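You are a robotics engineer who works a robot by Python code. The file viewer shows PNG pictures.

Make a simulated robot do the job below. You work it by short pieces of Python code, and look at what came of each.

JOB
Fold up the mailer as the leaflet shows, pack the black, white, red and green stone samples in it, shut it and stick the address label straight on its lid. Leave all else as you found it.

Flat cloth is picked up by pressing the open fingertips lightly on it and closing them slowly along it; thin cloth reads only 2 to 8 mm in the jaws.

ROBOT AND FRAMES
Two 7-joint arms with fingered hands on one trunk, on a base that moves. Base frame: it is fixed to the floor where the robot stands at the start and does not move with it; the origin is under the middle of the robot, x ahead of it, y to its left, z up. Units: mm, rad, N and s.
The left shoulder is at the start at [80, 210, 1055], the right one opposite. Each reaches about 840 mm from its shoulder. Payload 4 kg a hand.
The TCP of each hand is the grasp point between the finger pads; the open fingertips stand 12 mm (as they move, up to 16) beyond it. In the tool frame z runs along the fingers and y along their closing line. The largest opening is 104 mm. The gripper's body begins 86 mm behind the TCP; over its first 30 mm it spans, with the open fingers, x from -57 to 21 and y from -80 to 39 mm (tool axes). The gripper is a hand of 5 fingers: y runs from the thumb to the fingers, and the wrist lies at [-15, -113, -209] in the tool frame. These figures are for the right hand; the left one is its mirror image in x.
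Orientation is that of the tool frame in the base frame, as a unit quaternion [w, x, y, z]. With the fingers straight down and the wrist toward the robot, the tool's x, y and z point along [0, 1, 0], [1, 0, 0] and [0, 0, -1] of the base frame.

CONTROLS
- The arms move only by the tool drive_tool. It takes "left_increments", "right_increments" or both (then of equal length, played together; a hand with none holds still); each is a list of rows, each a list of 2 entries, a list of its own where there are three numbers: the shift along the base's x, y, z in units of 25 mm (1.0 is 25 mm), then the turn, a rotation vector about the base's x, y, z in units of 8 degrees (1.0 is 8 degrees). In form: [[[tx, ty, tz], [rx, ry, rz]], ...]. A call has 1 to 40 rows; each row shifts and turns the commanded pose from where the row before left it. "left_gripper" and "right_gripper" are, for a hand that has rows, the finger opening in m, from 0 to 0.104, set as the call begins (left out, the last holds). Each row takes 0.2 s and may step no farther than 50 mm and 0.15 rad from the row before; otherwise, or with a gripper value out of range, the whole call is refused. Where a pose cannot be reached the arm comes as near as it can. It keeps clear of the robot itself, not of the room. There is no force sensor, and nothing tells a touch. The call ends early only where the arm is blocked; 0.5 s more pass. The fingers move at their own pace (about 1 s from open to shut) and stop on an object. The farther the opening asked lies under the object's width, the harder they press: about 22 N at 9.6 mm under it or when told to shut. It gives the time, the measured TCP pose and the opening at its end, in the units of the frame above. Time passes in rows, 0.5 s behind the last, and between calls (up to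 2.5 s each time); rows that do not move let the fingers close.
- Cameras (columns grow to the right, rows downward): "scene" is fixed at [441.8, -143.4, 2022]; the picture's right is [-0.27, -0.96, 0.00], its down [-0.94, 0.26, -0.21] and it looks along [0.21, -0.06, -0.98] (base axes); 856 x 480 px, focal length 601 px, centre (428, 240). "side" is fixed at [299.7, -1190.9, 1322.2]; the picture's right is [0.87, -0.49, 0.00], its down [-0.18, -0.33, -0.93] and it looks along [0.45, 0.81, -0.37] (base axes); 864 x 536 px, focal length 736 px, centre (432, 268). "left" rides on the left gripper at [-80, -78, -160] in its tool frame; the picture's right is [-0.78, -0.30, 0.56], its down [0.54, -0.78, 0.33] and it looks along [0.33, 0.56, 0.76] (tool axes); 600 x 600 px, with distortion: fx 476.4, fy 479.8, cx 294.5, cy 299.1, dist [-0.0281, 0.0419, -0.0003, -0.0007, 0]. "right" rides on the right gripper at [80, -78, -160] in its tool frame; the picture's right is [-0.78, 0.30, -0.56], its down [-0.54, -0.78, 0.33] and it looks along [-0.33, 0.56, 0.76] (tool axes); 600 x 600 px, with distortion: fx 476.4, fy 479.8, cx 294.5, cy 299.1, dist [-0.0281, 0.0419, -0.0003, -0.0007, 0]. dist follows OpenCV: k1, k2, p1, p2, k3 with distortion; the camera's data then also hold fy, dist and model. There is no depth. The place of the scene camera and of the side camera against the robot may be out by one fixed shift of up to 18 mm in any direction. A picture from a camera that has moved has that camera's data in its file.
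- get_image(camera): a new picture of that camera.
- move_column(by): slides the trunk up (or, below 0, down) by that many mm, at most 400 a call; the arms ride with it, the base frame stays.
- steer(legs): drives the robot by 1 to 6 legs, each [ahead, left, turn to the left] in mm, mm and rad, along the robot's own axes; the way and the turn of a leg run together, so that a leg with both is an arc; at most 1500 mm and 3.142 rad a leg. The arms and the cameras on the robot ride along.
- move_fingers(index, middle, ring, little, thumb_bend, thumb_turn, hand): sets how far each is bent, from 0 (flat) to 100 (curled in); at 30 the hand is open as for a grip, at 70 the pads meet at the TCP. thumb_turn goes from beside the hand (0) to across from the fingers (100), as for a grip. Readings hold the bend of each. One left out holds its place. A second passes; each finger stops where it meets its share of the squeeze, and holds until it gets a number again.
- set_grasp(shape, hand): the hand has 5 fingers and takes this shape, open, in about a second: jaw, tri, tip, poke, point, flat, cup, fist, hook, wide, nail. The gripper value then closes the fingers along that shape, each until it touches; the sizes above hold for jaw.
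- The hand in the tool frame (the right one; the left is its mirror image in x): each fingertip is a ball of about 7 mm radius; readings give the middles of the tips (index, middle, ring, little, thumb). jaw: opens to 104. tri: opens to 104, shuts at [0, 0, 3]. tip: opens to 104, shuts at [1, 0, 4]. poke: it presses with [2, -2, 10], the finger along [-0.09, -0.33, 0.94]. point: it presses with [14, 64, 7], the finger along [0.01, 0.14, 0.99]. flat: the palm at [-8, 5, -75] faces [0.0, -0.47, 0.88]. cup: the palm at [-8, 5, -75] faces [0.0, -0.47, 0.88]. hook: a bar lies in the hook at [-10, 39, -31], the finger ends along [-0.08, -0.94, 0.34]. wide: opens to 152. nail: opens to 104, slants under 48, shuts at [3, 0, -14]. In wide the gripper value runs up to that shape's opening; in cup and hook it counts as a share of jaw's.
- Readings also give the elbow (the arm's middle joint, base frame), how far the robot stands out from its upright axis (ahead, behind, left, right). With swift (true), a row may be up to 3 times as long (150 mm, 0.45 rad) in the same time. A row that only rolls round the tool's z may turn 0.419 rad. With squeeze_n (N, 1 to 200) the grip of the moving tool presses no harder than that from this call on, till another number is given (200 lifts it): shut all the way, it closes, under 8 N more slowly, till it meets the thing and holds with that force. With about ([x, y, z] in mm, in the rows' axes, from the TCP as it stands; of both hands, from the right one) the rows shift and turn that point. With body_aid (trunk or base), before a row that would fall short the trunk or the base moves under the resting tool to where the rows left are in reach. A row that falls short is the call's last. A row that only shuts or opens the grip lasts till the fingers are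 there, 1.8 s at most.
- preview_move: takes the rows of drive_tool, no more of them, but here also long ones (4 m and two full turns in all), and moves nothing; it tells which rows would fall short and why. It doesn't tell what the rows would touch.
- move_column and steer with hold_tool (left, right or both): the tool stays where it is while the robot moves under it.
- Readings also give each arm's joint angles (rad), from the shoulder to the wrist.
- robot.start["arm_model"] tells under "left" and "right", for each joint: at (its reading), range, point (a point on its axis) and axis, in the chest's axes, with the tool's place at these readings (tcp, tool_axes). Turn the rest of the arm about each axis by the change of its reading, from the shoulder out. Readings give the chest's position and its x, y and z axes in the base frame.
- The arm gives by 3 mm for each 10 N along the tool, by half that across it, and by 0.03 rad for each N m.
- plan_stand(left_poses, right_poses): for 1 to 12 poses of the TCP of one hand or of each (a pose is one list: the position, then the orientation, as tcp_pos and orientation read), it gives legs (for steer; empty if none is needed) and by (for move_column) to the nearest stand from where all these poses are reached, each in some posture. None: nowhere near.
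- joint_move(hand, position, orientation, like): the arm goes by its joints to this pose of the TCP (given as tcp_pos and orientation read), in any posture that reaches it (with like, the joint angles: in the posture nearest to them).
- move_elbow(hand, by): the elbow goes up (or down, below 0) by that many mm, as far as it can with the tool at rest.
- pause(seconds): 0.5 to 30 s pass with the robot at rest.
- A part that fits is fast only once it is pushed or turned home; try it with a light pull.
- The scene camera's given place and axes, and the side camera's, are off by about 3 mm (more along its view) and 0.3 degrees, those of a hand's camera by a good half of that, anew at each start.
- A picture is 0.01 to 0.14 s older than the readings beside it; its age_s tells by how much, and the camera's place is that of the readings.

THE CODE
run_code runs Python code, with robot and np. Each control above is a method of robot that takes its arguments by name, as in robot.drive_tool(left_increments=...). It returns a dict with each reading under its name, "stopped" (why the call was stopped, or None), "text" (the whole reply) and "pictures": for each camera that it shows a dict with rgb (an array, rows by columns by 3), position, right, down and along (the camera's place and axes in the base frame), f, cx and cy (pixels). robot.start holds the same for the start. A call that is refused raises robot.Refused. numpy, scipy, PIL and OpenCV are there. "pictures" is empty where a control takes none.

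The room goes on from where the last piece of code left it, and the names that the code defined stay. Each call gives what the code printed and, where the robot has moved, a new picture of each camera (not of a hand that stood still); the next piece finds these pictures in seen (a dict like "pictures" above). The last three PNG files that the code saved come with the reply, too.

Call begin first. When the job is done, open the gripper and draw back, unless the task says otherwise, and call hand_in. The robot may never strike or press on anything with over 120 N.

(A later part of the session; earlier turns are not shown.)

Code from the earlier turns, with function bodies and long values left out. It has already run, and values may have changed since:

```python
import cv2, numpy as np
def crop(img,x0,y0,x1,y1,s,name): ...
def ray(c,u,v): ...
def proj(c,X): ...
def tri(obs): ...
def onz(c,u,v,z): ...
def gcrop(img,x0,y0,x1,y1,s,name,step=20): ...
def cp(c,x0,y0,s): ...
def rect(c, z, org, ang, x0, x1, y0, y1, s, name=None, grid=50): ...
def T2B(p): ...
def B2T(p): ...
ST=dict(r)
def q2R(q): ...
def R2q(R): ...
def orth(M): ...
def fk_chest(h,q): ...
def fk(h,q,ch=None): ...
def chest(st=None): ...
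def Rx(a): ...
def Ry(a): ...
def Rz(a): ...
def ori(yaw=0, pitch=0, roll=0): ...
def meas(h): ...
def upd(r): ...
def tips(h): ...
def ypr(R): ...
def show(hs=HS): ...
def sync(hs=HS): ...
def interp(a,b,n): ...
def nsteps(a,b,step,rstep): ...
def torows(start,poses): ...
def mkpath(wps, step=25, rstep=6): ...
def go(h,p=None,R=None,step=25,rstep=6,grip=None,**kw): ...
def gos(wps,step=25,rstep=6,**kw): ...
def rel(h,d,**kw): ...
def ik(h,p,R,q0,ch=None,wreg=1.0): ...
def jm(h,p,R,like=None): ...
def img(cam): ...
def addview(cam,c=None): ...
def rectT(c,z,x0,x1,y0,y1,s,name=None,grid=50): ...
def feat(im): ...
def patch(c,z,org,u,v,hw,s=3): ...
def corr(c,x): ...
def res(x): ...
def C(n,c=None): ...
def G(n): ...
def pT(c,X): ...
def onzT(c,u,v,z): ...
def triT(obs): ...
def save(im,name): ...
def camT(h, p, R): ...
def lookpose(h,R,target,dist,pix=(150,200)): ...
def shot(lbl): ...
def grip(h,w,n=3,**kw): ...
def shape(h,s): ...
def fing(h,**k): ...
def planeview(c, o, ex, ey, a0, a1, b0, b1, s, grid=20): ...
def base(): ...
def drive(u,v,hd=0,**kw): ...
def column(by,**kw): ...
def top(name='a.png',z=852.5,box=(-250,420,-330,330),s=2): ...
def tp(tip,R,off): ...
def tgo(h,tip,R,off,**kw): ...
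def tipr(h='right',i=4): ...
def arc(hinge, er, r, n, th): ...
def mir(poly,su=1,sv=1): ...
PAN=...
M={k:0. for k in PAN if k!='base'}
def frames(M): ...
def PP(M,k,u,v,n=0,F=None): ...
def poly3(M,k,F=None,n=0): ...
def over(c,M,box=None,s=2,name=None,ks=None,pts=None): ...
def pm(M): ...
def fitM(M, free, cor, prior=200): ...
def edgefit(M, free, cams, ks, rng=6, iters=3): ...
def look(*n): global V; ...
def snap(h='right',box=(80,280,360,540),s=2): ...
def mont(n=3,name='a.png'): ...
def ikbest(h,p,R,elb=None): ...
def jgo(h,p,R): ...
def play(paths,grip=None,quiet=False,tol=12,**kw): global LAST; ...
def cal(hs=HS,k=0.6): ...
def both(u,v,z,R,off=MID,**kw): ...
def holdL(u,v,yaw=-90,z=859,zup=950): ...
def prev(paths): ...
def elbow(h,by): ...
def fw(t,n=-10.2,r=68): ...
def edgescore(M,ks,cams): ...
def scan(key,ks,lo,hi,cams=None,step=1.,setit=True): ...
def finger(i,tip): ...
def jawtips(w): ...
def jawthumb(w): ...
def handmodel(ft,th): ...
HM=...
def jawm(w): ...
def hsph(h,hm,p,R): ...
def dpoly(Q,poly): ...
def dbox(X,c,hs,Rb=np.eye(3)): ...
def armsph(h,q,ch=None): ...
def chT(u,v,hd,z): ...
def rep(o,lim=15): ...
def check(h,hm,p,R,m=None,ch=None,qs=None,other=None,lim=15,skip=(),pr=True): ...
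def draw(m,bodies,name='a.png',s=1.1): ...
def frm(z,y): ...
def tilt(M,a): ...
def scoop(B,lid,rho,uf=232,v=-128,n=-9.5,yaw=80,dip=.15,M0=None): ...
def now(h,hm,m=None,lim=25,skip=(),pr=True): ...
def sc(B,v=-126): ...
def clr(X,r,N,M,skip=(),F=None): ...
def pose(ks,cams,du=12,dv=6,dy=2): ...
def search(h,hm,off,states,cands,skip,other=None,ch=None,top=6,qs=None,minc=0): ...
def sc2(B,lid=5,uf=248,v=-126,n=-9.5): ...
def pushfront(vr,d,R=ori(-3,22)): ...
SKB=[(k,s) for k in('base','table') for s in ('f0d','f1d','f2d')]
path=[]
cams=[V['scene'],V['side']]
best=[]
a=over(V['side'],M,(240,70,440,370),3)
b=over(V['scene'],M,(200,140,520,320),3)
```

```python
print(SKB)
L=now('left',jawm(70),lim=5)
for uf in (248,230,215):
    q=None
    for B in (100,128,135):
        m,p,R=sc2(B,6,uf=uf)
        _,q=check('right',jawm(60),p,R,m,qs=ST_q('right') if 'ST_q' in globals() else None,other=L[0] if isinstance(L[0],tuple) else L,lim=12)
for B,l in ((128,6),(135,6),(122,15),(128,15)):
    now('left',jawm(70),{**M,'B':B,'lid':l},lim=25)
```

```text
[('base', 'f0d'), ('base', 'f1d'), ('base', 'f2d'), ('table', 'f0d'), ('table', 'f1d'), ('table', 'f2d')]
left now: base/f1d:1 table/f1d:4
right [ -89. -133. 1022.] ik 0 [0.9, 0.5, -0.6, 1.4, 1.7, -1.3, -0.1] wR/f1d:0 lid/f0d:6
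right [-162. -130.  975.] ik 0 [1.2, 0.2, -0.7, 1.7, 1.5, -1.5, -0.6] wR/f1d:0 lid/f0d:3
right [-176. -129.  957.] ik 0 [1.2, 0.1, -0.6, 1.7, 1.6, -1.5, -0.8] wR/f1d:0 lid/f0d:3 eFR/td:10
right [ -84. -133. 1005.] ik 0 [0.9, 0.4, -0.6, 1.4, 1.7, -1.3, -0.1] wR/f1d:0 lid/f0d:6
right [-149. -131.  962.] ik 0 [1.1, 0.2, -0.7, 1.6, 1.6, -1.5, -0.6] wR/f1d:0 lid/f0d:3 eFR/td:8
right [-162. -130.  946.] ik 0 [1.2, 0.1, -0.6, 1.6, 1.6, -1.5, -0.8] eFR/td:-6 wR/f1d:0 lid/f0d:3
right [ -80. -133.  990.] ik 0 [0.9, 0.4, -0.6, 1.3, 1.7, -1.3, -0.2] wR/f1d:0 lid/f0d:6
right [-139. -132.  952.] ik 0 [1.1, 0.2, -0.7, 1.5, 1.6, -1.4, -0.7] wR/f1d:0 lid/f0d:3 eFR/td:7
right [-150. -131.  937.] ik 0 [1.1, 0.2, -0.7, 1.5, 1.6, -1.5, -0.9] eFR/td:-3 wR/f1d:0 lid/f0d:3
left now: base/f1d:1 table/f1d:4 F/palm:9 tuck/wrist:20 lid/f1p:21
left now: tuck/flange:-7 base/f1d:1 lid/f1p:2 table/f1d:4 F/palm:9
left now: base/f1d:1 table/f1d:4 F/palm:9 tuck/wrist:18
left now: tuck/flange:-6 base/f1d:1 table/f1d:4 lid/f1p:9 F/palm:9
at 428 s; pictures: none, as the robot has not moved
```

```python
def sc3(B,lid,uf,w,v=-126,n=-9.5,ps=(-10,22),des=(0,24)):
    m={**M,'B':B,'lid':lid};Rl,_=frames(m)['lid'];er,ev,nin=Rl.T
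    psi=np.radians(np.interp(B,[50,128],ps));de=np.radians(np.interp(B,[50,128],des))
    t=np.cos(psi)*ev-np.sin(psi)*er;R=frm(np.cos(de)*t+np.sin(de)*nin,-nin)
    return m,tp(PP(m,'lid',uf,v,n),R,np.array([-11,7+w/2,4.])),R
qr=np.array(ST['right_joint angles'])
for w,uf,ps,des in ((30,215,(-10,22),(0,10)),(30,200,(-10,22),(0,10)),(30,200,(0,35),(0,10)),(40,200,(0,35),(0,15)),(40,215,(0,35),(0,15))):
    print(w,uf,ps,des)
    for B in (85,110,128,133):
        m,p,R=sc3(B,3,uf,w,ps=ps,des=des)
        check('right',jawm(w),p,R,m,qs=qr,other=L,lim=14)
```

```text
30 215 (-10, 22) (0, 10)
right [ -25. -130.  999.] ik 0 [1.1, 0.7, -1.3, 1.3, 2.2, -0.8, 0.0] wR/f1d:0 lid/f0d:7
right [ -87. -125.  985.] ik 0 [1.4, 0.5, -1.3, 1.5, 2.0, -0.9, -0.4] wR/f1d:0 lid/f0d:5
right [-125. -122.  959.] ik 0 [1.7, 0.4, -1.6, 1.6, 2.0, -1.0, -0.8] wR/f1d:0 lid/f0d:3
right [-134. -122.  950.] ik 0 [1.5, 0.1, -1.0, 1.5, 1.7, -1.3, -0.9] wR/f1d:0 lid/f0d:3
30 200 (-10, 22) (0, 10)
right [ -25. -130.  984.] ik 0 [1.1, 0.7, -1.3, 1.2, 2.2, -0.9, -0.0] wR/f1d:0 lid/f0d:7 eBR/f3d:13
right [ -81. -125.  972.] ik 0 [1.4, 0.5, -1.3, 1.4, 2.1, -0.9, -0.5] wR/f1d:0 lid/f0d:5
right [-115. -123.  948.] ik 0 [1.6, 0.3, -1.5, 1.5, 2.0, -1.0, -0.8] wR/f1d:0 lid/f0d:3
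right [-124. -122.  940.] ik 0 [1.7, 0.3, -1.5, 1.5, 2.0, -1.1, -1.0] wR/f1d:0 lid/f0d:3
30 200 (0, 35) (0, 10)
right [ -25. -127.  985.] ik 0 [1.2, 0.8, -1.4, 1.3, 2.0, -0.8, 0.1] wR/f1d:0 lid/f0d:5
right [ -81. -123.  972.] ik 0 [1.5, 0.7, -1.5, 1.6, 1.9, -0.7, -0.3] wR/f1d:0 lid/f0d:3
right [-116. -120.  948.] ik 0 [1.4, -0.0, -0.9, 1.7, 1.4, -1.2, -0.7] wR/f1d:0 lid/f0d:2
right [-124. -119.  940.] ik 0 [1.3, -0.1, -0.8, 1.7, 1.5, -1.2, -0.9] wR/f1d:0 lid/f0d:2
40 200 (0, 35) (0, 15)
right [ -30. -128.  986.] ik 0 [1.2, 0.9, -1.4, 1.3, 2.0, -0.8, 0.1] wR/f1d:0 lid/f0d:5
right [ -86. -125.  971.] ik 0 [1.4, 0.7, -1.5, 1.6, 1.9, -0.8, -0.2] wR/f1d:0 lid/f0d:3
right [-120. -122.  947.] ik 0 [1.7, 0.6, -1.8, 1.7, 1.9, -0.6, -0.6] wR/f1d:0 lid/f0d:2
right [-128. -122.  938.] ik 0 [1.4, -0.0, -0.8, 1.7, 1.4, -1.2, -0.8] wR/f1d:0 lid/f0d:2
40 215 (0, 35) (0, 15)
right [ -29. -128. 1001.] ik 0 [1.2, 0.9, -1.4, 1.4, 2.0, -0.8, 0.2] wR/f1d:0 lid/f0d:5
right [ -92. -124.  985.] ik 0 [1.5, 0.7, -1.5, 1.6, 1.9, -0.7, -0.2] wR/f1d:0 lid/f0d:3
right [-130. -121.  958.] ik 0 [1.9, 0.1, -1.5, 1.8, 1.4, -1.2, -0.6] wR/f1d:0 lid/f0d:2
right [-139. -121.  949.] ik 0 [1.3, -0.1, -0.8, 1.8, 1.4, -1.3, -0.8] wR/f1d:0 lid/f0d:2 eFR/td:14
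at 428 s; pictures: none, as the robot has not moved
```

```python
def s3(B,w=30,uf=205): return sc3(B,3,uf,w,ps=(-10,22),des=(0,10))
m,p,R=sc3(75,3,235,60,ps=(-10,22),des=(0,10)); go('right',p,R,step=12,quiet=True)
m,p,R=sc3(77,3,205,60,ps=(-10,22),des=(0,10)); go('right',p,R,step=12,quiet=True)
m,p,R=s3(79); go('right',p,R,step=5,grip=30,quiet=True)
play({'right':[s3(B)[1:] for B in np.arange(82,121.1,3)]})
look('scene','side')
def fitBL(Bs,ls,ks=['B','lid','tuck','eBL','eBR','wL']):
    cams=[V['scene'],V['side']];best=[]
    for B in Bs:
        for l in ls: best.append((float(edgescore({**M,'B':B,'lid':l},ks,cams)),float(B),float(l)))
    best.sort(reverse=True);print([(round(a,1),b,c) for a,b,c in best[:6]]);return best[0][1:]
B_,l_=fitBL(np.arange(108,126,1.),np.arange(-4,14,1.))
m={**M,'B':B_,'lid':l_}
a=over(V['side'],m,(180,90,420,370),3); b=over(V['scene'],m,(200,200,520,380),3)
save(a,'a.png'); save(b,'b.png')
```

```text
right p [-105.2 -123.8  962. ] ypr [54.6 54.9 51.7] err [ 0.6 -0.2 -0.7] dR 0.4 w 29.9 q [1.54, 0.4, -1.39, 1.51, 1.98, -0.99, -0.67]
[(235.1, 119.0, 5.0), (230.9, 120.0, 4.0), (229.1, 121.0, 2.0), (225.2, 118.0, 6.0), (223.7, 120.0, 3.0), (221.7, 117.0, 8.0)]
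at 434 s; pictures: scene, right, side, a.png, b.png
```

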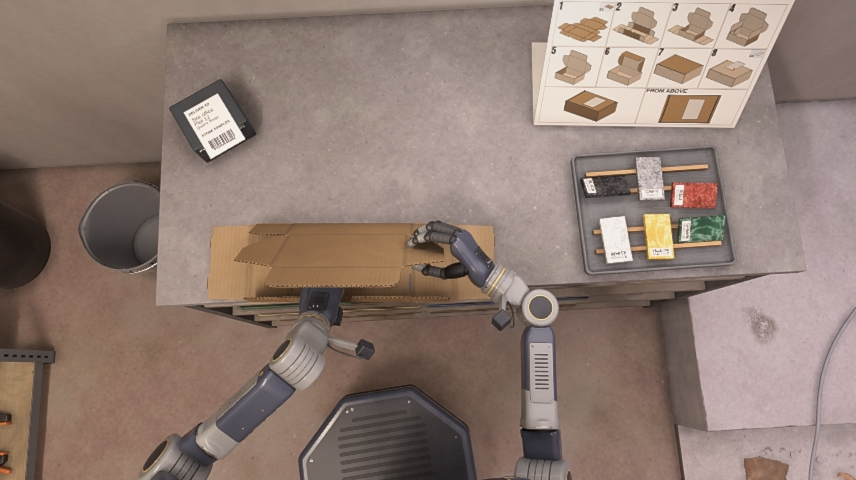

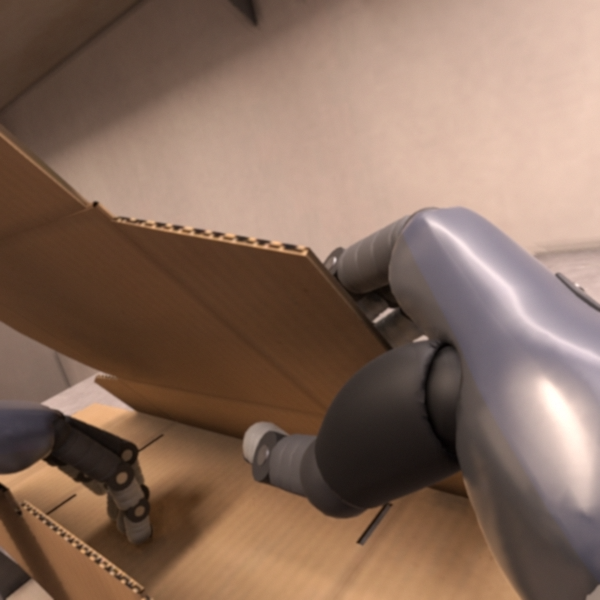

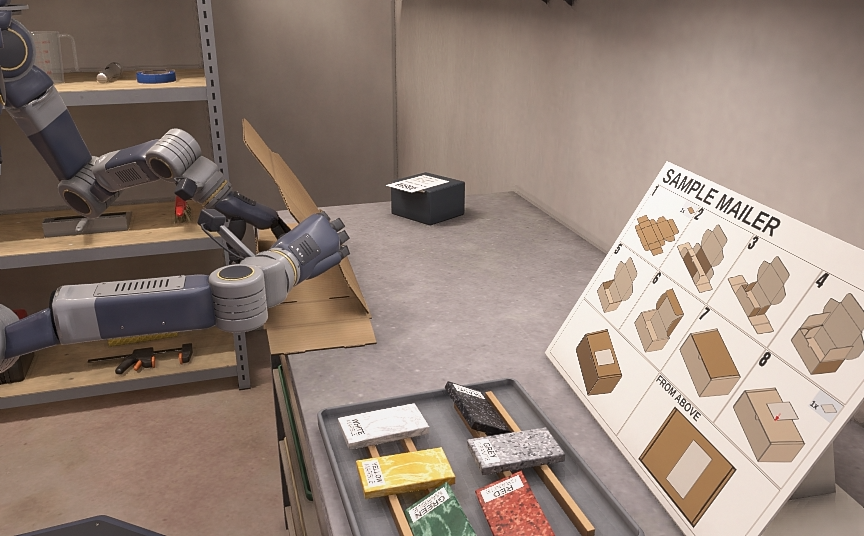

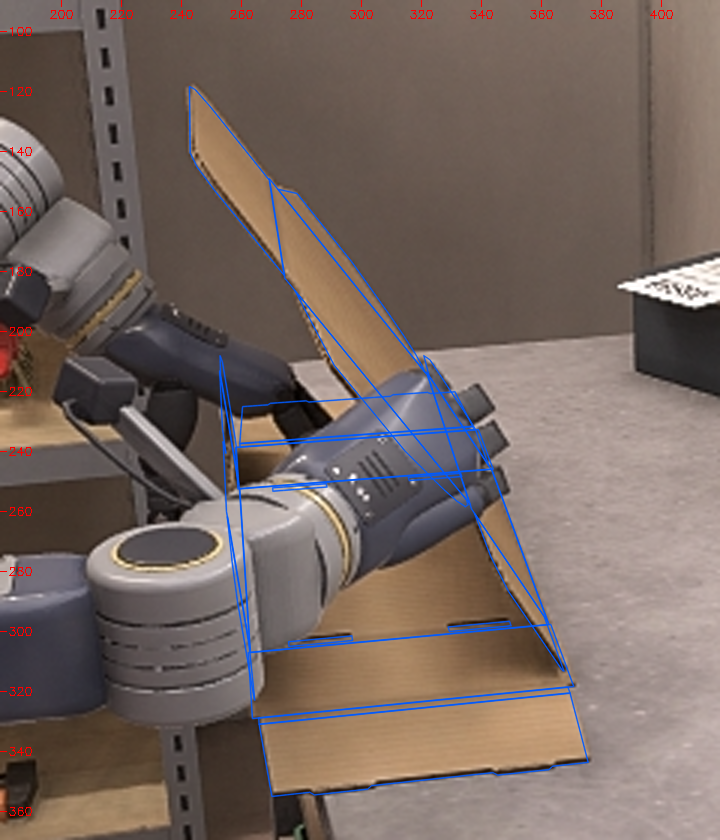

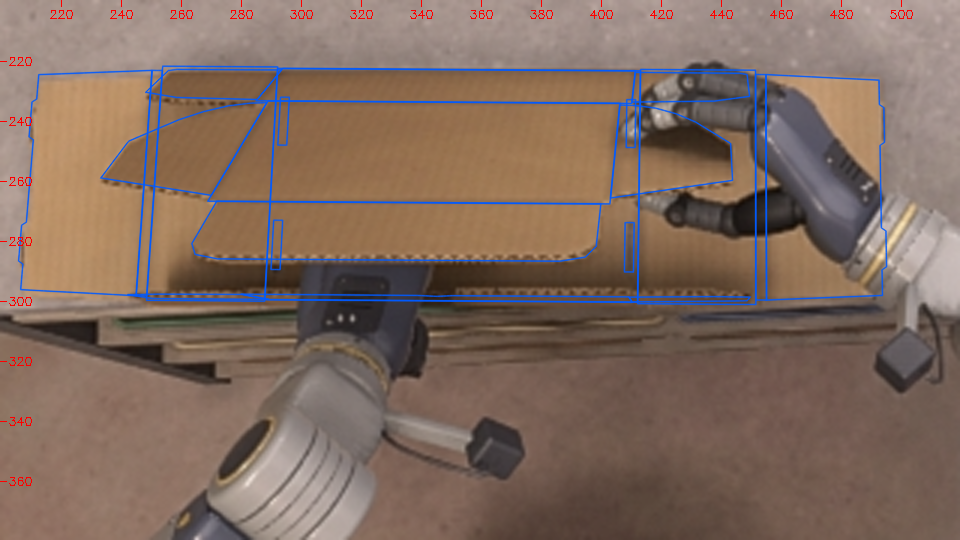

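```python
now('left',jawm(70),{**M,'B':130,'lid':5},lim=25)
play({'right':[s3(B)[1:] for B in (123.5,126,128,130,131.5)]})
look('scene','side')
B_,l_=fitBL(np.arange(120,136,1.),np.arange(-4,14,1.))
a=over(V['side'],{**M,'B':B_,'lid':l_},(150,90,420,370),2)
play({'right':[s3(B)[1:] for B in np.arange(129,87,-3.)]},quiet=True)
m,p,R=s3(82,44); go('right',p,R,step=4,grip=44,quiet=True)
look('scene','side')
B_,l_=fitBL(np.arange(82,100,1.),np.arange(-6,8,1.))
m={**M,'B':B_,'lid':l_}
b=over(V['side'],m,(220,70,440,370),2); c=over(V['scene'],m,(200,140,520,320),3)
save(a,'a.png'); save(b,'b.png'); save(c,'c.png')
```

```text
left now: base/f1d:1 table/f1d:4 F/palm:9 tuck/wrist:14 lid/f1p:17
right p [-124.1 -124.1  946.7] ypr [56.5 59.1 41.6] err [ 0.6 -1.9  0.9] dR 0.4 w 30.9 q [1.73, 0.24, -1.45, 1.51, 1.92, -1.11, -0.91]
[(244.7, 129.0, 5.0), (244.6, 130.0, 4.0), (243.0, 131.0, 2.0), (237.5, 131.0, 3.0), (236.3, 128.0, 7.0), (235.7, 132.0, 1.0)]
[(203.7, 99.0, -4.0), (202.4, 97.0, -1.0), (196.1, 96.0, 0.0), (193.4, 98.0, -2.0), (192.0, 96.0, 1.0), (192.0, 98.0, -3.0)]
at 441 s; pictures: scene, right, side, a.png, b.png, c.png
```

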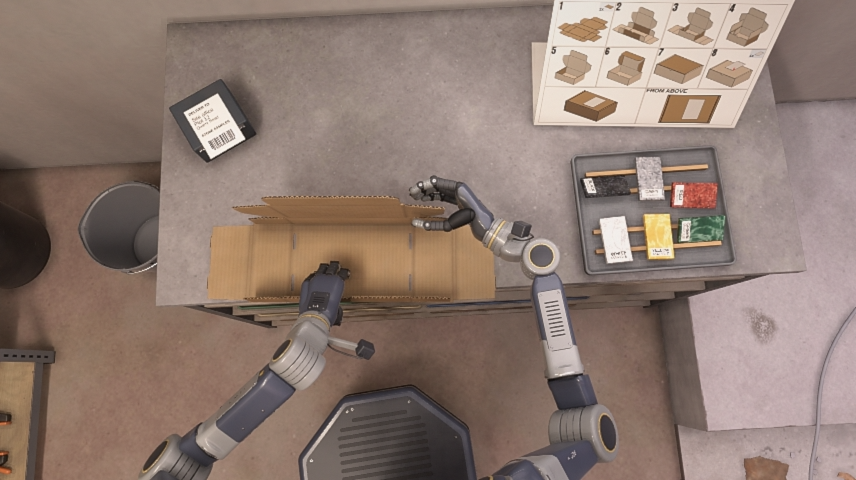

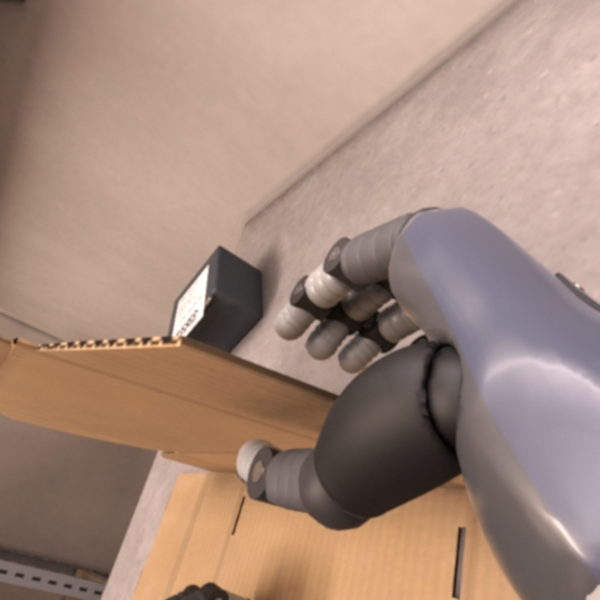

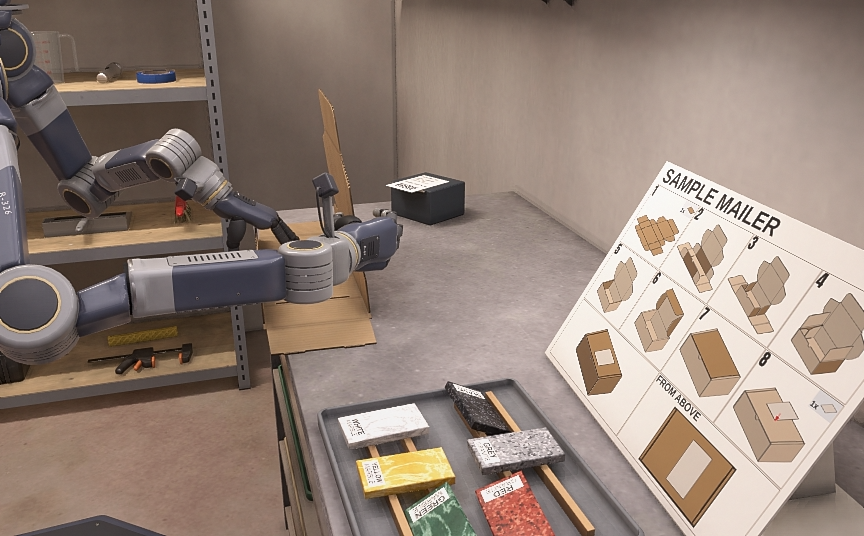

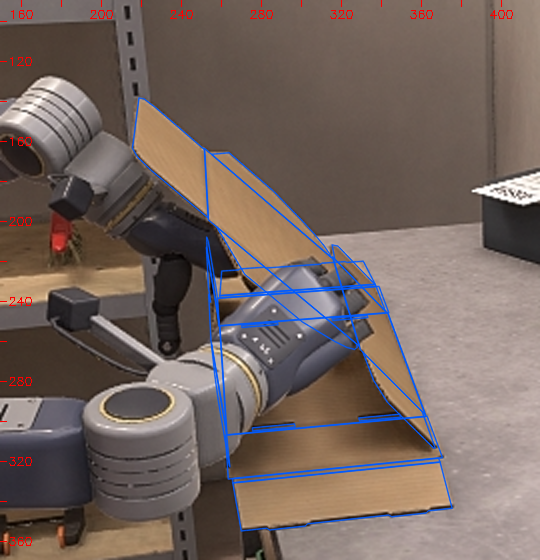

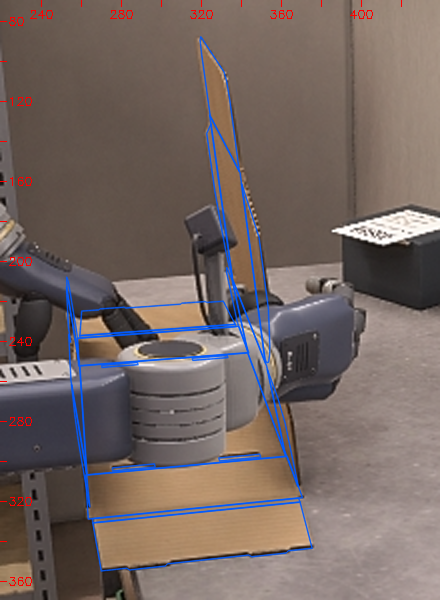

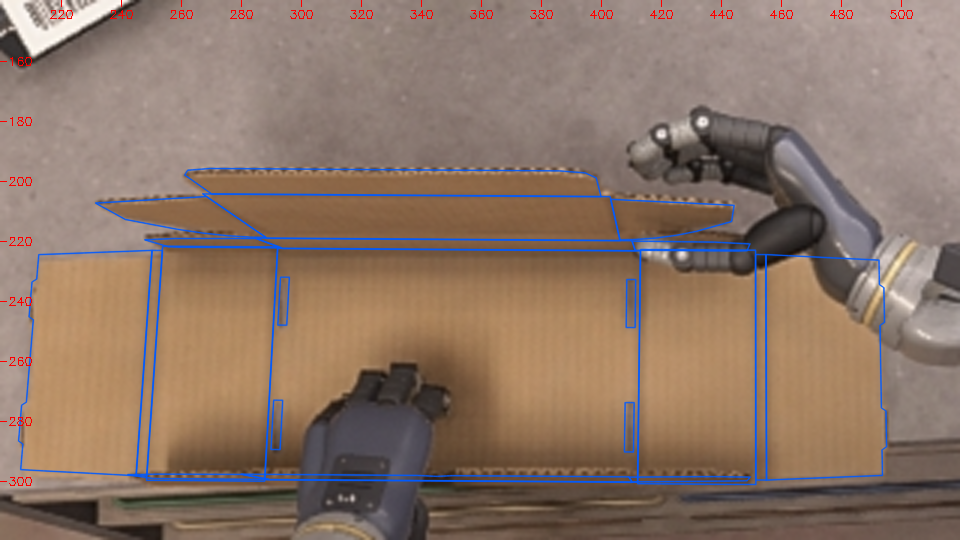

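```python
M['B']=97;M['lid']=-1
play({'right':[s3(B,44)[1:] for B in np.arange(80,65.9,-2.)]},quiet=True)
look('scene','side')
B_,l_=fitBL(np.arange(76,100,1.),np.arange(-8,6,1.))
a=over(V['side'],{**M,'B':B_,'lid':l_},(220,70,440,370),2)
play({'right':[s3(B,44)[1:] for B in np.arange(68,84.1,2.)]},quiet=True)
look('scene','side')
B_,l_=fitBL(np.arange(76,100,1.),np.arange(-8,6,1.))
m={**M,'B':B_,'lid':l_}
b=over(V['side'],m,(220,70,440,370),2); c=over(V['scene'],m,(200,140,520,320),3)
save(a,'a.png'); save(b,'b.png'); save(c,'c.png')
```

```text
[(220.8, 86.0, -3.0), (214.4, 87.0, -4.0), (214.0, 85.0, -1.0), (213.6, 84.0, 0.0), (211.9, 85.0, -2.0), (202.7, 87.0, -5.0)]
[(217.8, 86.0, -1.0), (215.8, 88.0, -4.0), (215.0, 87.0, -2.0), (210.6, 89.0, -5.0), (204.5, 87.0, -3.0), (200.1, 88.0, -3.0)]
at 445 s; pictures: scene, right, side, a.png, b.png, c.png
```

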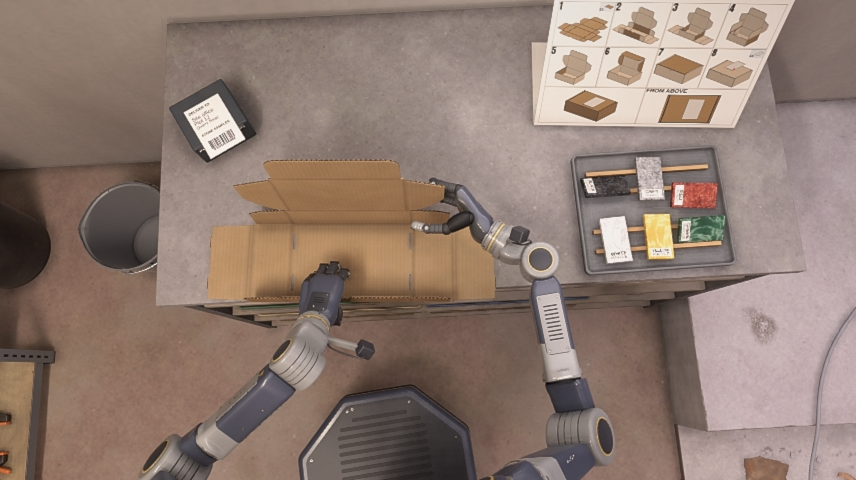

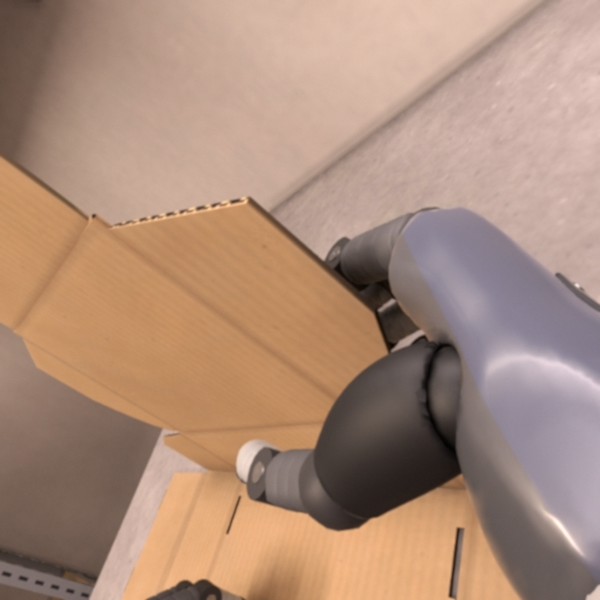

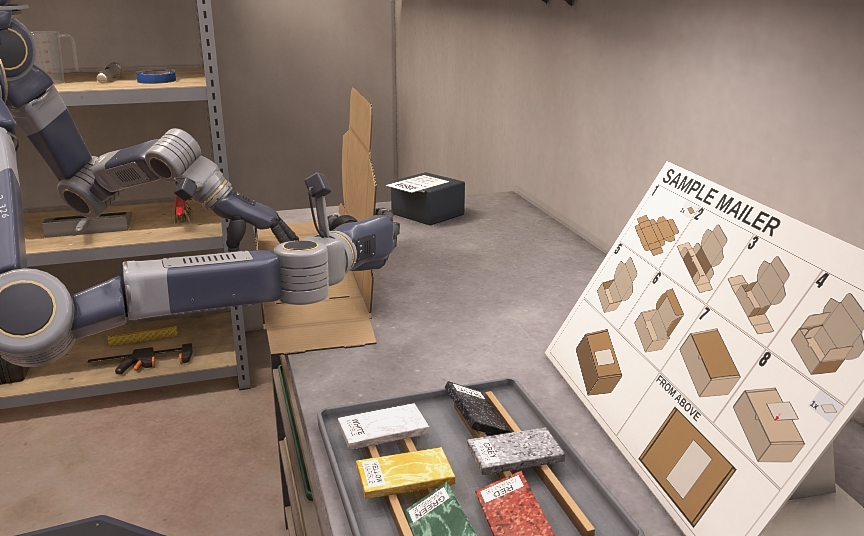

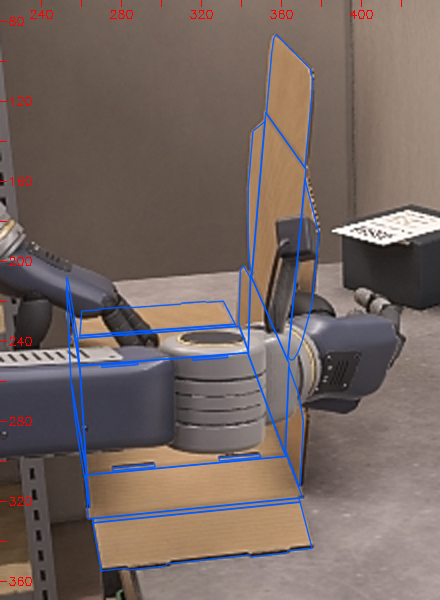

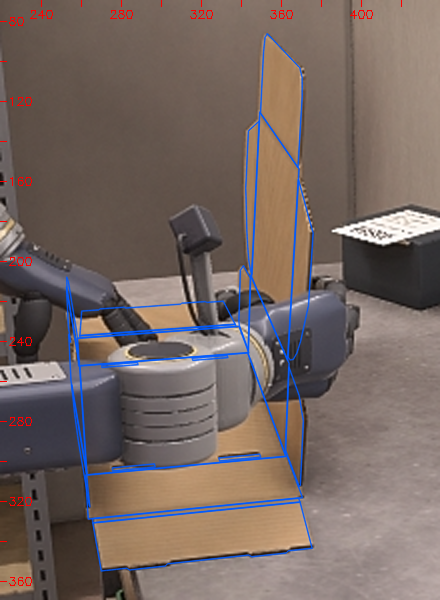

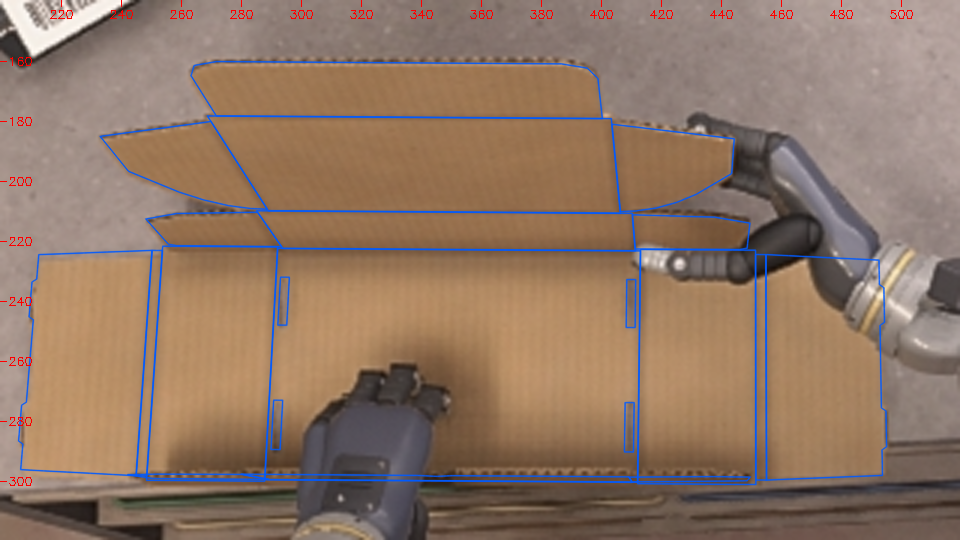

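```python
M['B']=86;M['lid']=-1
play({'right':[s3(B,44)[1:] for B in np.arange(86,92.1,2.)]},quiet=True)
look('scene','side')
B_,l_=fitBL(np.arange(80,100,1.),np.arange(-8,6,1.))
play({'right':[s3(B,44)[1:] for B in np.arange(90,79.9,-2.)]},quiet=True)
look('scene','side')
B_,l_=fitBL(np.arange(80,100,1.),np.arange(-8,6,1.))
m={**M,'B':B_,'lid':l_}
c=over(V['scene'],m,(200,140,520,320),3)
save(c,'c.png')
```

```text
[(200.0, 98.0, -7.0), (199.1, 99.0, -8.0), (197.1, 96.0, -4.0), (196.7, 95.0, -3.0), (190.7, 94.0, -1.0), (188.0, 97.0, -6.0)]
[(219.9, 99.0, -8.0), (218.3, 96.0, -4.0), (217.0, 98.0, -7.0), (210.4, 97.0, -5.0), (209.5, 94.0, -1.0), (209.2, 95.0, -3.0)]
at 448 s; pictures: scene, right, side, c.png
```

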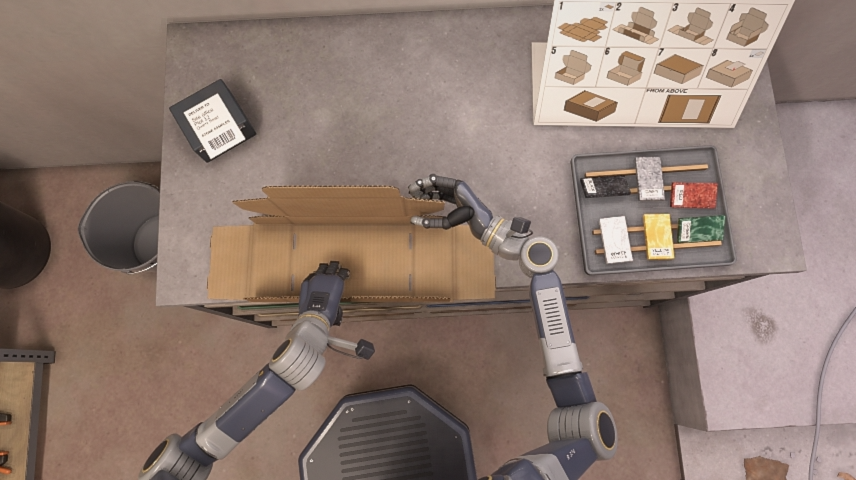

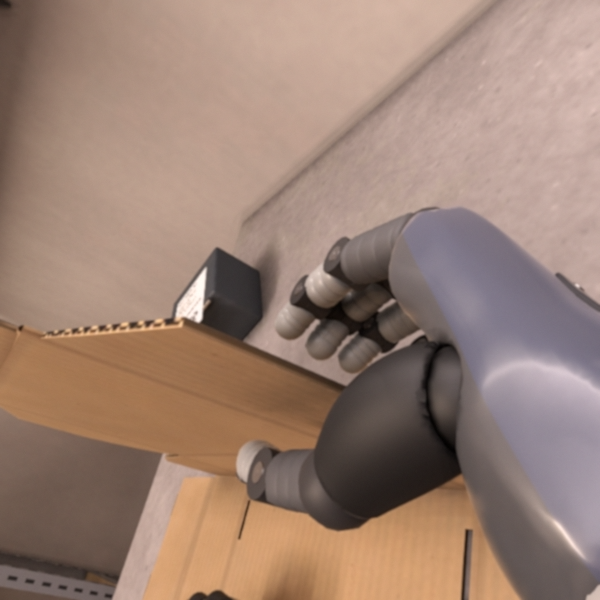

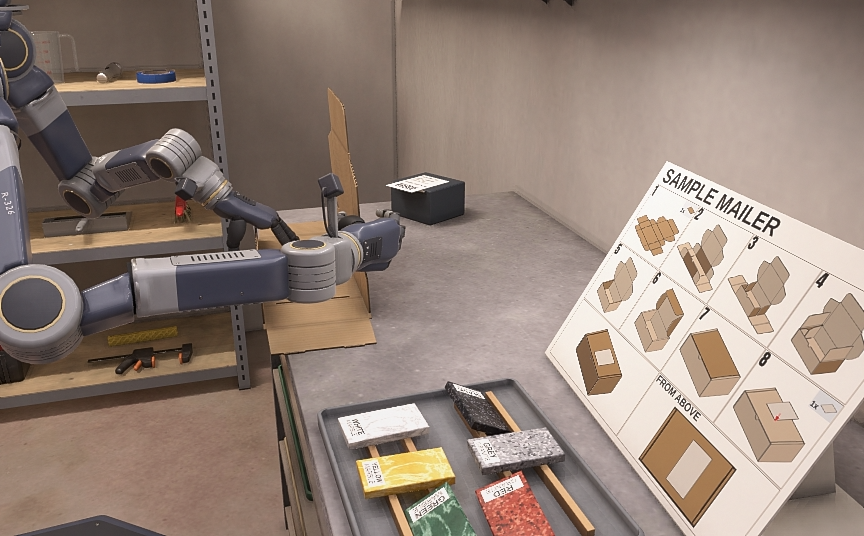

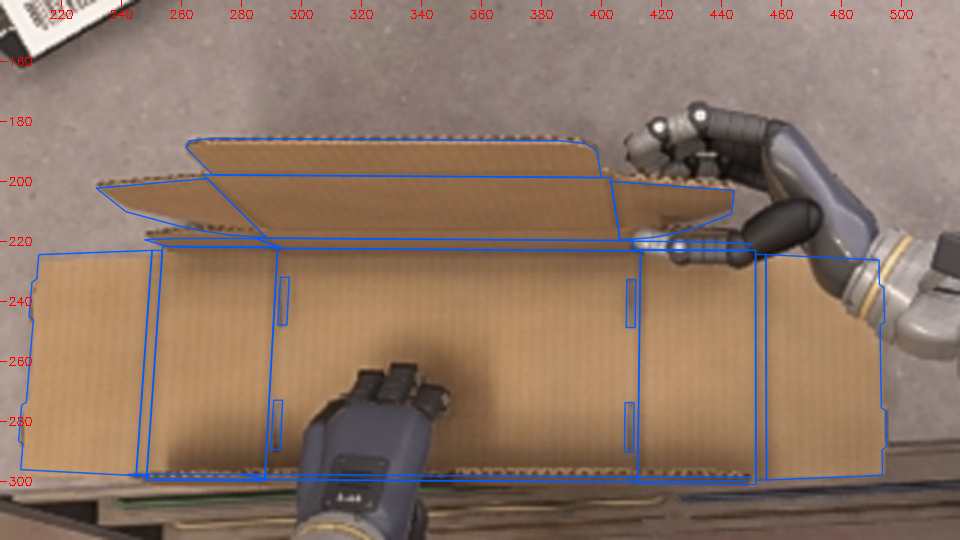

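```python
play({'right':[s3(B,44)[1:] for B in np.arange(78,66.9,-1.5)]+[s3(B,44)[1:] for B in (70,73,76)]},quiet=True)
rel('right',[-5,-110,15])
look('scene','side')
B_,l_=fitBL(np.arange(80,100,1.),[-2,-1,0]);M['B']=B_;M['lid']=l_
print({k:type(v) for k,v in HM.items()})
PK=np.array([2,-2,10.])-7*np.array([-.09,-.33,.94]);print(PK)
c=over(V['scene'],M,(200,140,520,320),3);save(c,'c.png')
```

```text
right p [ -17.2 -241.1 1004.7] ypr [-89.  -88.8  78.9] err [-1.6 -0.   0.4] dR 0.4 w 42.8 q [1.22, 0.87, -1.22, 1.06, 2.28, -1.08, 0.12]
[(225.7, 87.0, -2.0), (224.4, 86.0, 0.0), (221.4, 87.0, -1.0), (210.3, 88.0, -2.0), (204.8, 86.0, -1.0), (189.9, 87.0, 0.0)]
{'jaw': <class 'tuple'>, 'shut': <class 'tuple'>, 'thumb': <class 'tuple'>, 'poke': <class 'tuple'>, 'point': <class 'tuple'>, 'flat': <class 'tuple'>}
[2.6 0.3 3.4]
at 452 s; pictures: scene, right, side, c.png
```

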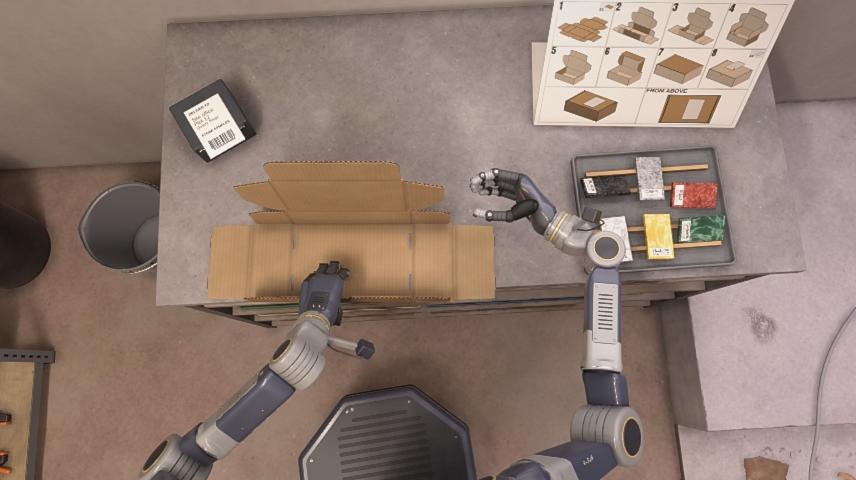

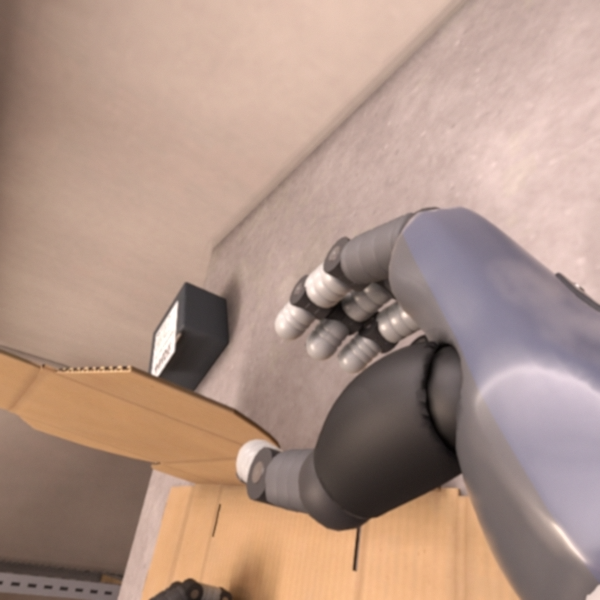

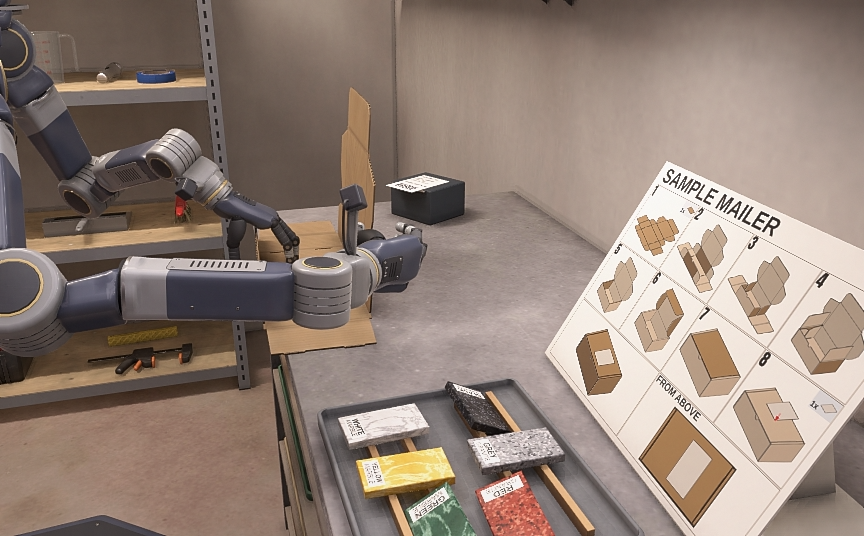

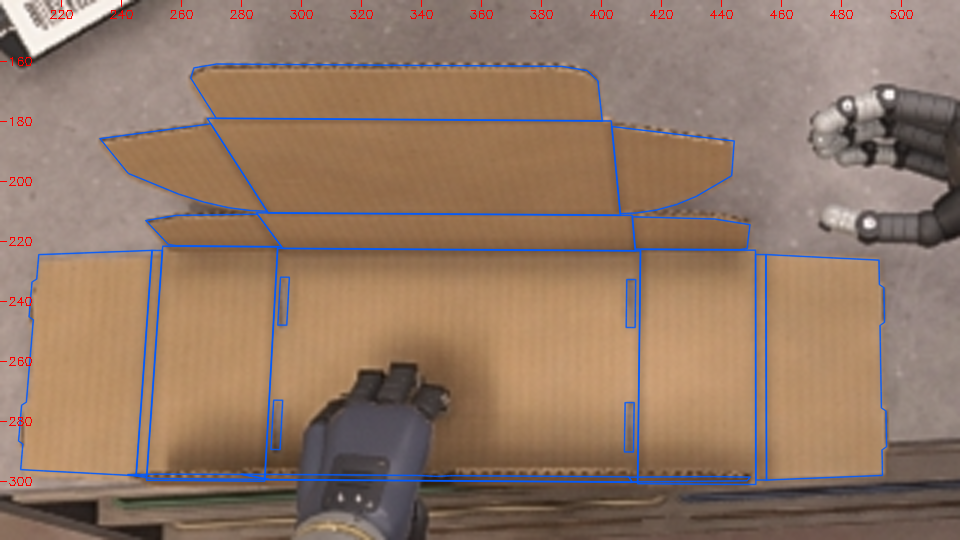

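```python
M['B']=86.5;M['lid']=-1
for k in ('poke','point'):
    S,N=HM[k]; print(k,[np.round(S[N==n][-1,:3]).tolist() for n in ('f0d','f1d','f2d','f3d','td')])
def eartip(k,e,r=58,h=36,n=-9,m0=None):
    m={**(m0 or M),k:e};su=1 if k[1]=='B' else -1;sv=1 if k[2]=='L' else -1
    return m,PP(m,k,su*(78.5+h),sv*(119.5+r),n)
L=now('left',jawm(70),lim=5)
import itertools
for k in ('eBR','eFR'):
    st=[eartip(k,e) for e in (0,25,50,75,100,124)]
    for hm,off in (('poke',HM['poke'][0][HM['poke'][1]=='f0d'][-1,:3]),('point',HM['point'][0][HM['point'][1]=='f0d'][-1,:3])):
        print(k,hm)
        cands=list(itertools.product((0,20,40,60,80,100),(0,15,30,45,60),(-40,-20,0,20,40)))
        search('right',HM[hm],off,st,cands,[(k,'f0d')],other=L,top=5)
```

```text
poke [[2.0, 2.0, 4.0], [-8.0, -3.0, -47.0], [-25.0, -7.0, -55.0], [-37.0, -8.0, -62.0], [11.0, 1.0, -37.0]]
point [[14.0, 64.0, 1.0], [-8.0, -3.0, -47.0], [-25.0, -7.0, -55.0], [-37.0, -8.0, -62.0], [18.0, 33.0, -26.0]]
left now: base/f1d:0 table/f1d:3
eBR poke
(60, 45, 20) -1 eBR/tm [[0.7, 0.6, -0.4, 0.8, 1.7, -1.4, -1.4], [0.8, 0.4, -0.6, 1.2, 1.7, -1.2, -1.2]]
(40, 45, 40) -1 eBR/tm [[0.8, 0.4, -0.5, 1.1, 1.7, -1.1, -0.9], [1.0, 0.1, -0.7, 1.4, 1.6, -0.9, -0.8]]
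(60, 45, 40) -2 eBR/tm [[0.6, 0.7, -0.3, 0.6, 1.7, -1.5, -1.1], [0.8, 0.4, -0.6, 1.1, 1.7, -1.3, -0.9]]
(20, 30, 20) -3 eBR/td [[1.1, 0.3, -0.9, 1.5, 1.0, -0.8, -0.5], [1.0, -0.0, -0.8, 1.8, 0.7, -0.8, -0.4]]
(20, 30, 40) -4 eBR/td [[1.0, 0.3, -0.7, 1.4, 1.3, -0.9, -0.5], [1.0, 0.0, -0.8, 1.7, 1.1, -0.8, -0.4]]
eBR point
(40, 15, 40) 5 eBR/f0m [[0.9, 0.7, -0.6, 1.0, 1.5, -1.4, -0.7], [1.0, 0.4, -0.8, 1.4, 1.3, -1.4, -0.5]]
(20, 0, 40) 5 eBR/f0m [[1.0, 0.6, -0.8, 1.2, 1.3, -1.4, -0.3], [1.1, 0.4, -0.9, 1.6, 1.1, -1.3, -0.1]]
(60, 15, 20) 3 eBR/f0m [[0.8, 0.9, -0.6, 0.8, 1.4, -1.5, -1.1], [0.9, 0.6, -0.8, 1.3, 1.4, -1.4, -0.9]]
(40, 0, 40) 2 eBR/f0m [[0.7, 0.9, -0.6, 0.8, 1.4, -1.6, -0.7], [0.9, 0.6, -0.8, 1.2, 1.3, -1.5, -0.4]]
(20, 0, 20) 1 eBR/f0m [[1.0, 0.6, -0.9, 1.5, 1.0, -1.3, -0.2], [1.0, 0.4, -1.0, 1.8, 0.7, -1.3, 0.0]]
eFR poke
(60, 60, 0) 4 eFR/f1m [[1.3, -0.0, -0.5, 1.4, 1.7, -1.7, -1.7], [1.1, 0.1, -0.7, 1.4, 1.8, -1.4, -1.8]]
(100, 45, -40) 2 eFR/f1p [[1.1, 0.4, -0.7, 1.2, 1.7, -2.0, -2.4], [0.7, 0.5, -0.6, 1.1, 1.7, -1.7, -2.4]]
(80, 45, -20) 2 eFR/f0m [[1.2, 0.2, -0.7, 1.4, 1.6, -1.8, -1.9], [0.9, 0.3, -0.7, 1.4, 1.6, -1.5, -1.9]]
(80, 60, -40) 1 table/wrist [[1.1, 0.3, -0.6, 1.2, 1.7, -2.0, -2.4], [0.8, 0.3, -0.6, 1.1, 1.8, -1.7, -2.4]]
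(60, 60, -20) 1 eFR/f0m [[1.3, -0.0, -0.5, 1.4, 1.6, -1.8, -2.1], [1.1, 0.1, -0.7, 1.4, 1.7, -1.4, -2.1]]
eFR point
(100, 30, -40) 4 eFR/f0m [[1.1, 0.5, -0.7, 1.2, 1.6, -1.9, -2.4], [0.8, 0.5, -0.7, 1.1, 1.6, -1.6, -2.3]]
(80, 45, -40) 4 eFR/f0m [[1.2, 0.3, -0.6, 1.2, 1.6, -1.8, -2.4], [0.9, 0.4, -0.6, 1.2, 1.7, -1.5, -2.4]]
(80, 30, -20) 3 eFR/f0m [[1.3, 0.3, -0.7, 1.5, 1.4, -1.8, -1.9], [1.1, 0.4, -0.8, 1.4, 1.4, -1.5, -1.8]]
(60, 45, -20) 3 eFR/f0m [[1.3, 0.0, -0.5, 1.5, 1.4, -1.8, -2.0], [1.2, 0.1, -0.7, 1.5, 1.5, -1.4, -2.0]]
(60, 45, 0) 3 eFR/f0m [[1.4, 0.0, -0.5, 1.4, 1.4, -1.8, -1.7], [1.1, 0.1, -0.7, 1.4, 1.5, -1.4, -1.6]]
at 452 s; pictures: none, as the robot has not moved
```

```python
print([np.round(j['range'],2).tolist() for j in robot.start['arm_model']['right']['joints']] if 'joints' in robot.start['arm_model']['right'] else robot.start['arm_model']['right'])
PT=np.array([14,64,1.])
qr=np.array(ST['right_joint angles'])
for k,c in (('eBR',(30,10,40)),('eFR',(50,40,0)),('eFR',(40,30,0))):
    print(k,c);q=qr
    for e in (-10,0,30,60,90,124):
        m,t=eartip(k,e);R=ori(*c)
        _,q=check('right','point',tp(t,R,PT),R,m,qs=q,other=L,lim=22,skip=[(k,'f0d')])
```

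```text
{'at': [-0.94544, 1.72543, 0.57718, 1.5242, -1.29451, -2.01359, -0.44122], 'range': [[-1.8675, 1.8675], [-1.15192, 2.16421], [-2.56563, 2.56563], [0.03491, 2.56563], [-2.86234, 2.86234], [-2.00713, 2.00713], [-3.00197, 3.00197]], 'point': [[77.0, -211.6, 70.0], [77.2, -211.5, 0.0], [129.2, -139.4, 14.1], [243.3, 37.3, 30.5], [269.6, -16.3, 108.3], [349.4, -95.4, 278.5], [391.7, -95.3, 222.8]], 'axis': [[0.0027, 0.0014, -1.0], [0.8108, -0.5854, 0.0014], [0.5779, 0.8009, 0.1568], [0.7301, -0.4216, -0.5378], [0.3911, -0.3875, 0.8348], [-0.3399, -0.9037, -0.2603], [0.6052, 0.0016, -0.796]], 'slides': [False, False, False, False, False, False, False], 'tcp': [463.7, -80.0, 69.8], 'tool_axes': [[0.0, 1.0, 0.002], [1.0, 0.0, 0.0043], [0.0043, 0.002, -1.0]]}
eBR (30, 10, 40)
right [ -56. -210.  870.] ik 0 [1.2, 0.9, -1.4, 1.1, 1.9, -1.0, -0.6] eBR/f0m:0 rR/f3m:18 table/f3p:19
right [ -66. -212.  870.] ik 0 [1.2, 0.9, -1.4, 1.1, 1.9, -1.0, -0.5] eBR/f0m:3 rR/f3p:16 table/f3p:20
right [ -96. -207.  872.] ik 0 [1.3, 0.9, -1.5, 1.3, 1.9, -1.0, -0.5] eBR/f0m:8 rR/f3p:18 table/f3p:22
right [-119. -188.  873.] ik 0 [1.4, 0.8, -1.6, 1.4, 1.8, -1.0, -0.4] eBR/f0m:11 rR/f3p:20
right [-130. -160.  874.] ik 0 [1.4, 0.8, -1.6, 1.5, 1.7, -0.9, -0.4] eBR/f0m:11 rR/f3p:21 pR/f3p:22
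right [-123. -126.  874.] ik 0 [1.4, 0.8, -1.6, 1.5, 1.7, -0.8, -0.3] eBR/f0m:7 sR/f3p:21
eFR (50, 40, 0)
right [-224. -211.  846.] ik 0 [1.4, -0.2, -0.4, 1.7, 1.3, -1.8, -1.7] eFR/f0m:2
right [-214. -214.  846.] ik 0 [1.4, -0.1, -0.4, 1.6, 1.3, -1.7, -1.7] eFR/f0m:4
right [-184. -212.  849.] ik 0 [1.4, -0.0, -0.5, 1.6, 1.3, -1.6, -1.6] eFR/f0m:8 rR/f2m:13 pR/tm:21 sR/tm:21
right [-158. -196.  850.] ik 0 [1.3, -0.0, -0.6, 1.6, 1.3, -1.5, -1.6] eFR/f0m:10 rR/f1m:14 table/f1m:17 sR/tm:18 pR/tm:19
right [-144. -169.  851.] ik 0 [1.3, -0.0, -0.6, 1.6, 1.3, -1.4, -1.6] eFR/f0m:9 sR/f1m:15 pR/f1m:15 rR/f2m:16 table/f1m:18
right [-147. -135.  851.] ik 0 [1.2, -0.1, -0.7, 1.6, 1.3, -1.3, -1.6] eFR/f0m:5 F/tm:14 sR/f1m:14 table/f1m:17 base/tm:20 pR/f2m:22
eFR (40, 30, 0)
right [-236. -211.  855.] ik 0 [1.2, -0.3, -0.2, 1.9, 1.1, -1.6, -1.5] eFR/f0m:2
right [-227. -214.  856.] ik 0 [1.2, -0.3, -0.2, 1.9, 1.1, -1.6, -1.5] eFR/f0m:4
right [-196. -212.  858.] ik 0 [1.2, -0.2, -0.3, 1.9, 1.1, -1.5, -1.4] eFR/f0m:6
right [-171. -195.  859.] ik 0 [1.1, -0.2, -0.4, 1.8, 1.1, -1.4, -1.4] eFR/f0m:7
right [-157. -168.  860.] ik 0 [1.1, -0.2, -0.5, 1.8, 1.0, -1.3, -1.3] eFR/f0m:6
right [-160. -134.  860.] ik 0 [1.1, -0.2, -0.5, 1.9, 1.0, -1.2, -1.3] eFR/td:2 F/tm:5
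at 452 s; pictures: none, as the robot has not moved
```

```python
RB=ori(30,10,40)
m,t=eartip('eBR',-12)
tgo('right',t+[10,-70,90],RB,PT,quiet=True)
shape('right','point'); print(np.round(tips('right'),1))
p,R=meas('right'); print(np.round((tips('right')-p)@R,1))
tgo('right',t+[5,-45,15],RB,PT,quiet=True); cal('right')
tgo('right',t,RB,PT,step=10); print(t,tips('right')[0])
look(); save(over(V['side'],M,(220,170,520,380),3),'a.png')
```

```text
[[   8.2 -245.5  977.4]
 [ -39.9 -324.6  992. ]
 [ -35.6 -337.5  985.1]
 [ -30.  -348.2  979.3]
 [ -17.7 -271.2  994.8]]
[[ 14.5  64.7  -1.6]
 [-10.3  -8.3 -54.9]
 [-24.9 -10.4 -58.6]
 [-37.9 -10.2 -61.9]
 [ 18.5  33.3 -26.7]]
right p [ -54.7 -210.4  868.2] ypr [30.   9.8 40.2] err [-0.7 -0.7 -1.2] dR 0.3 w 96.3 q [1.16, 0.89, -1.36, 1.1, 1.89, -1.04, -0.55]
[  -1.4 -174.5  886.2] [  -3.  -176.6  885.6]
at 460 s; pictures: scene, right, side, a.png
```

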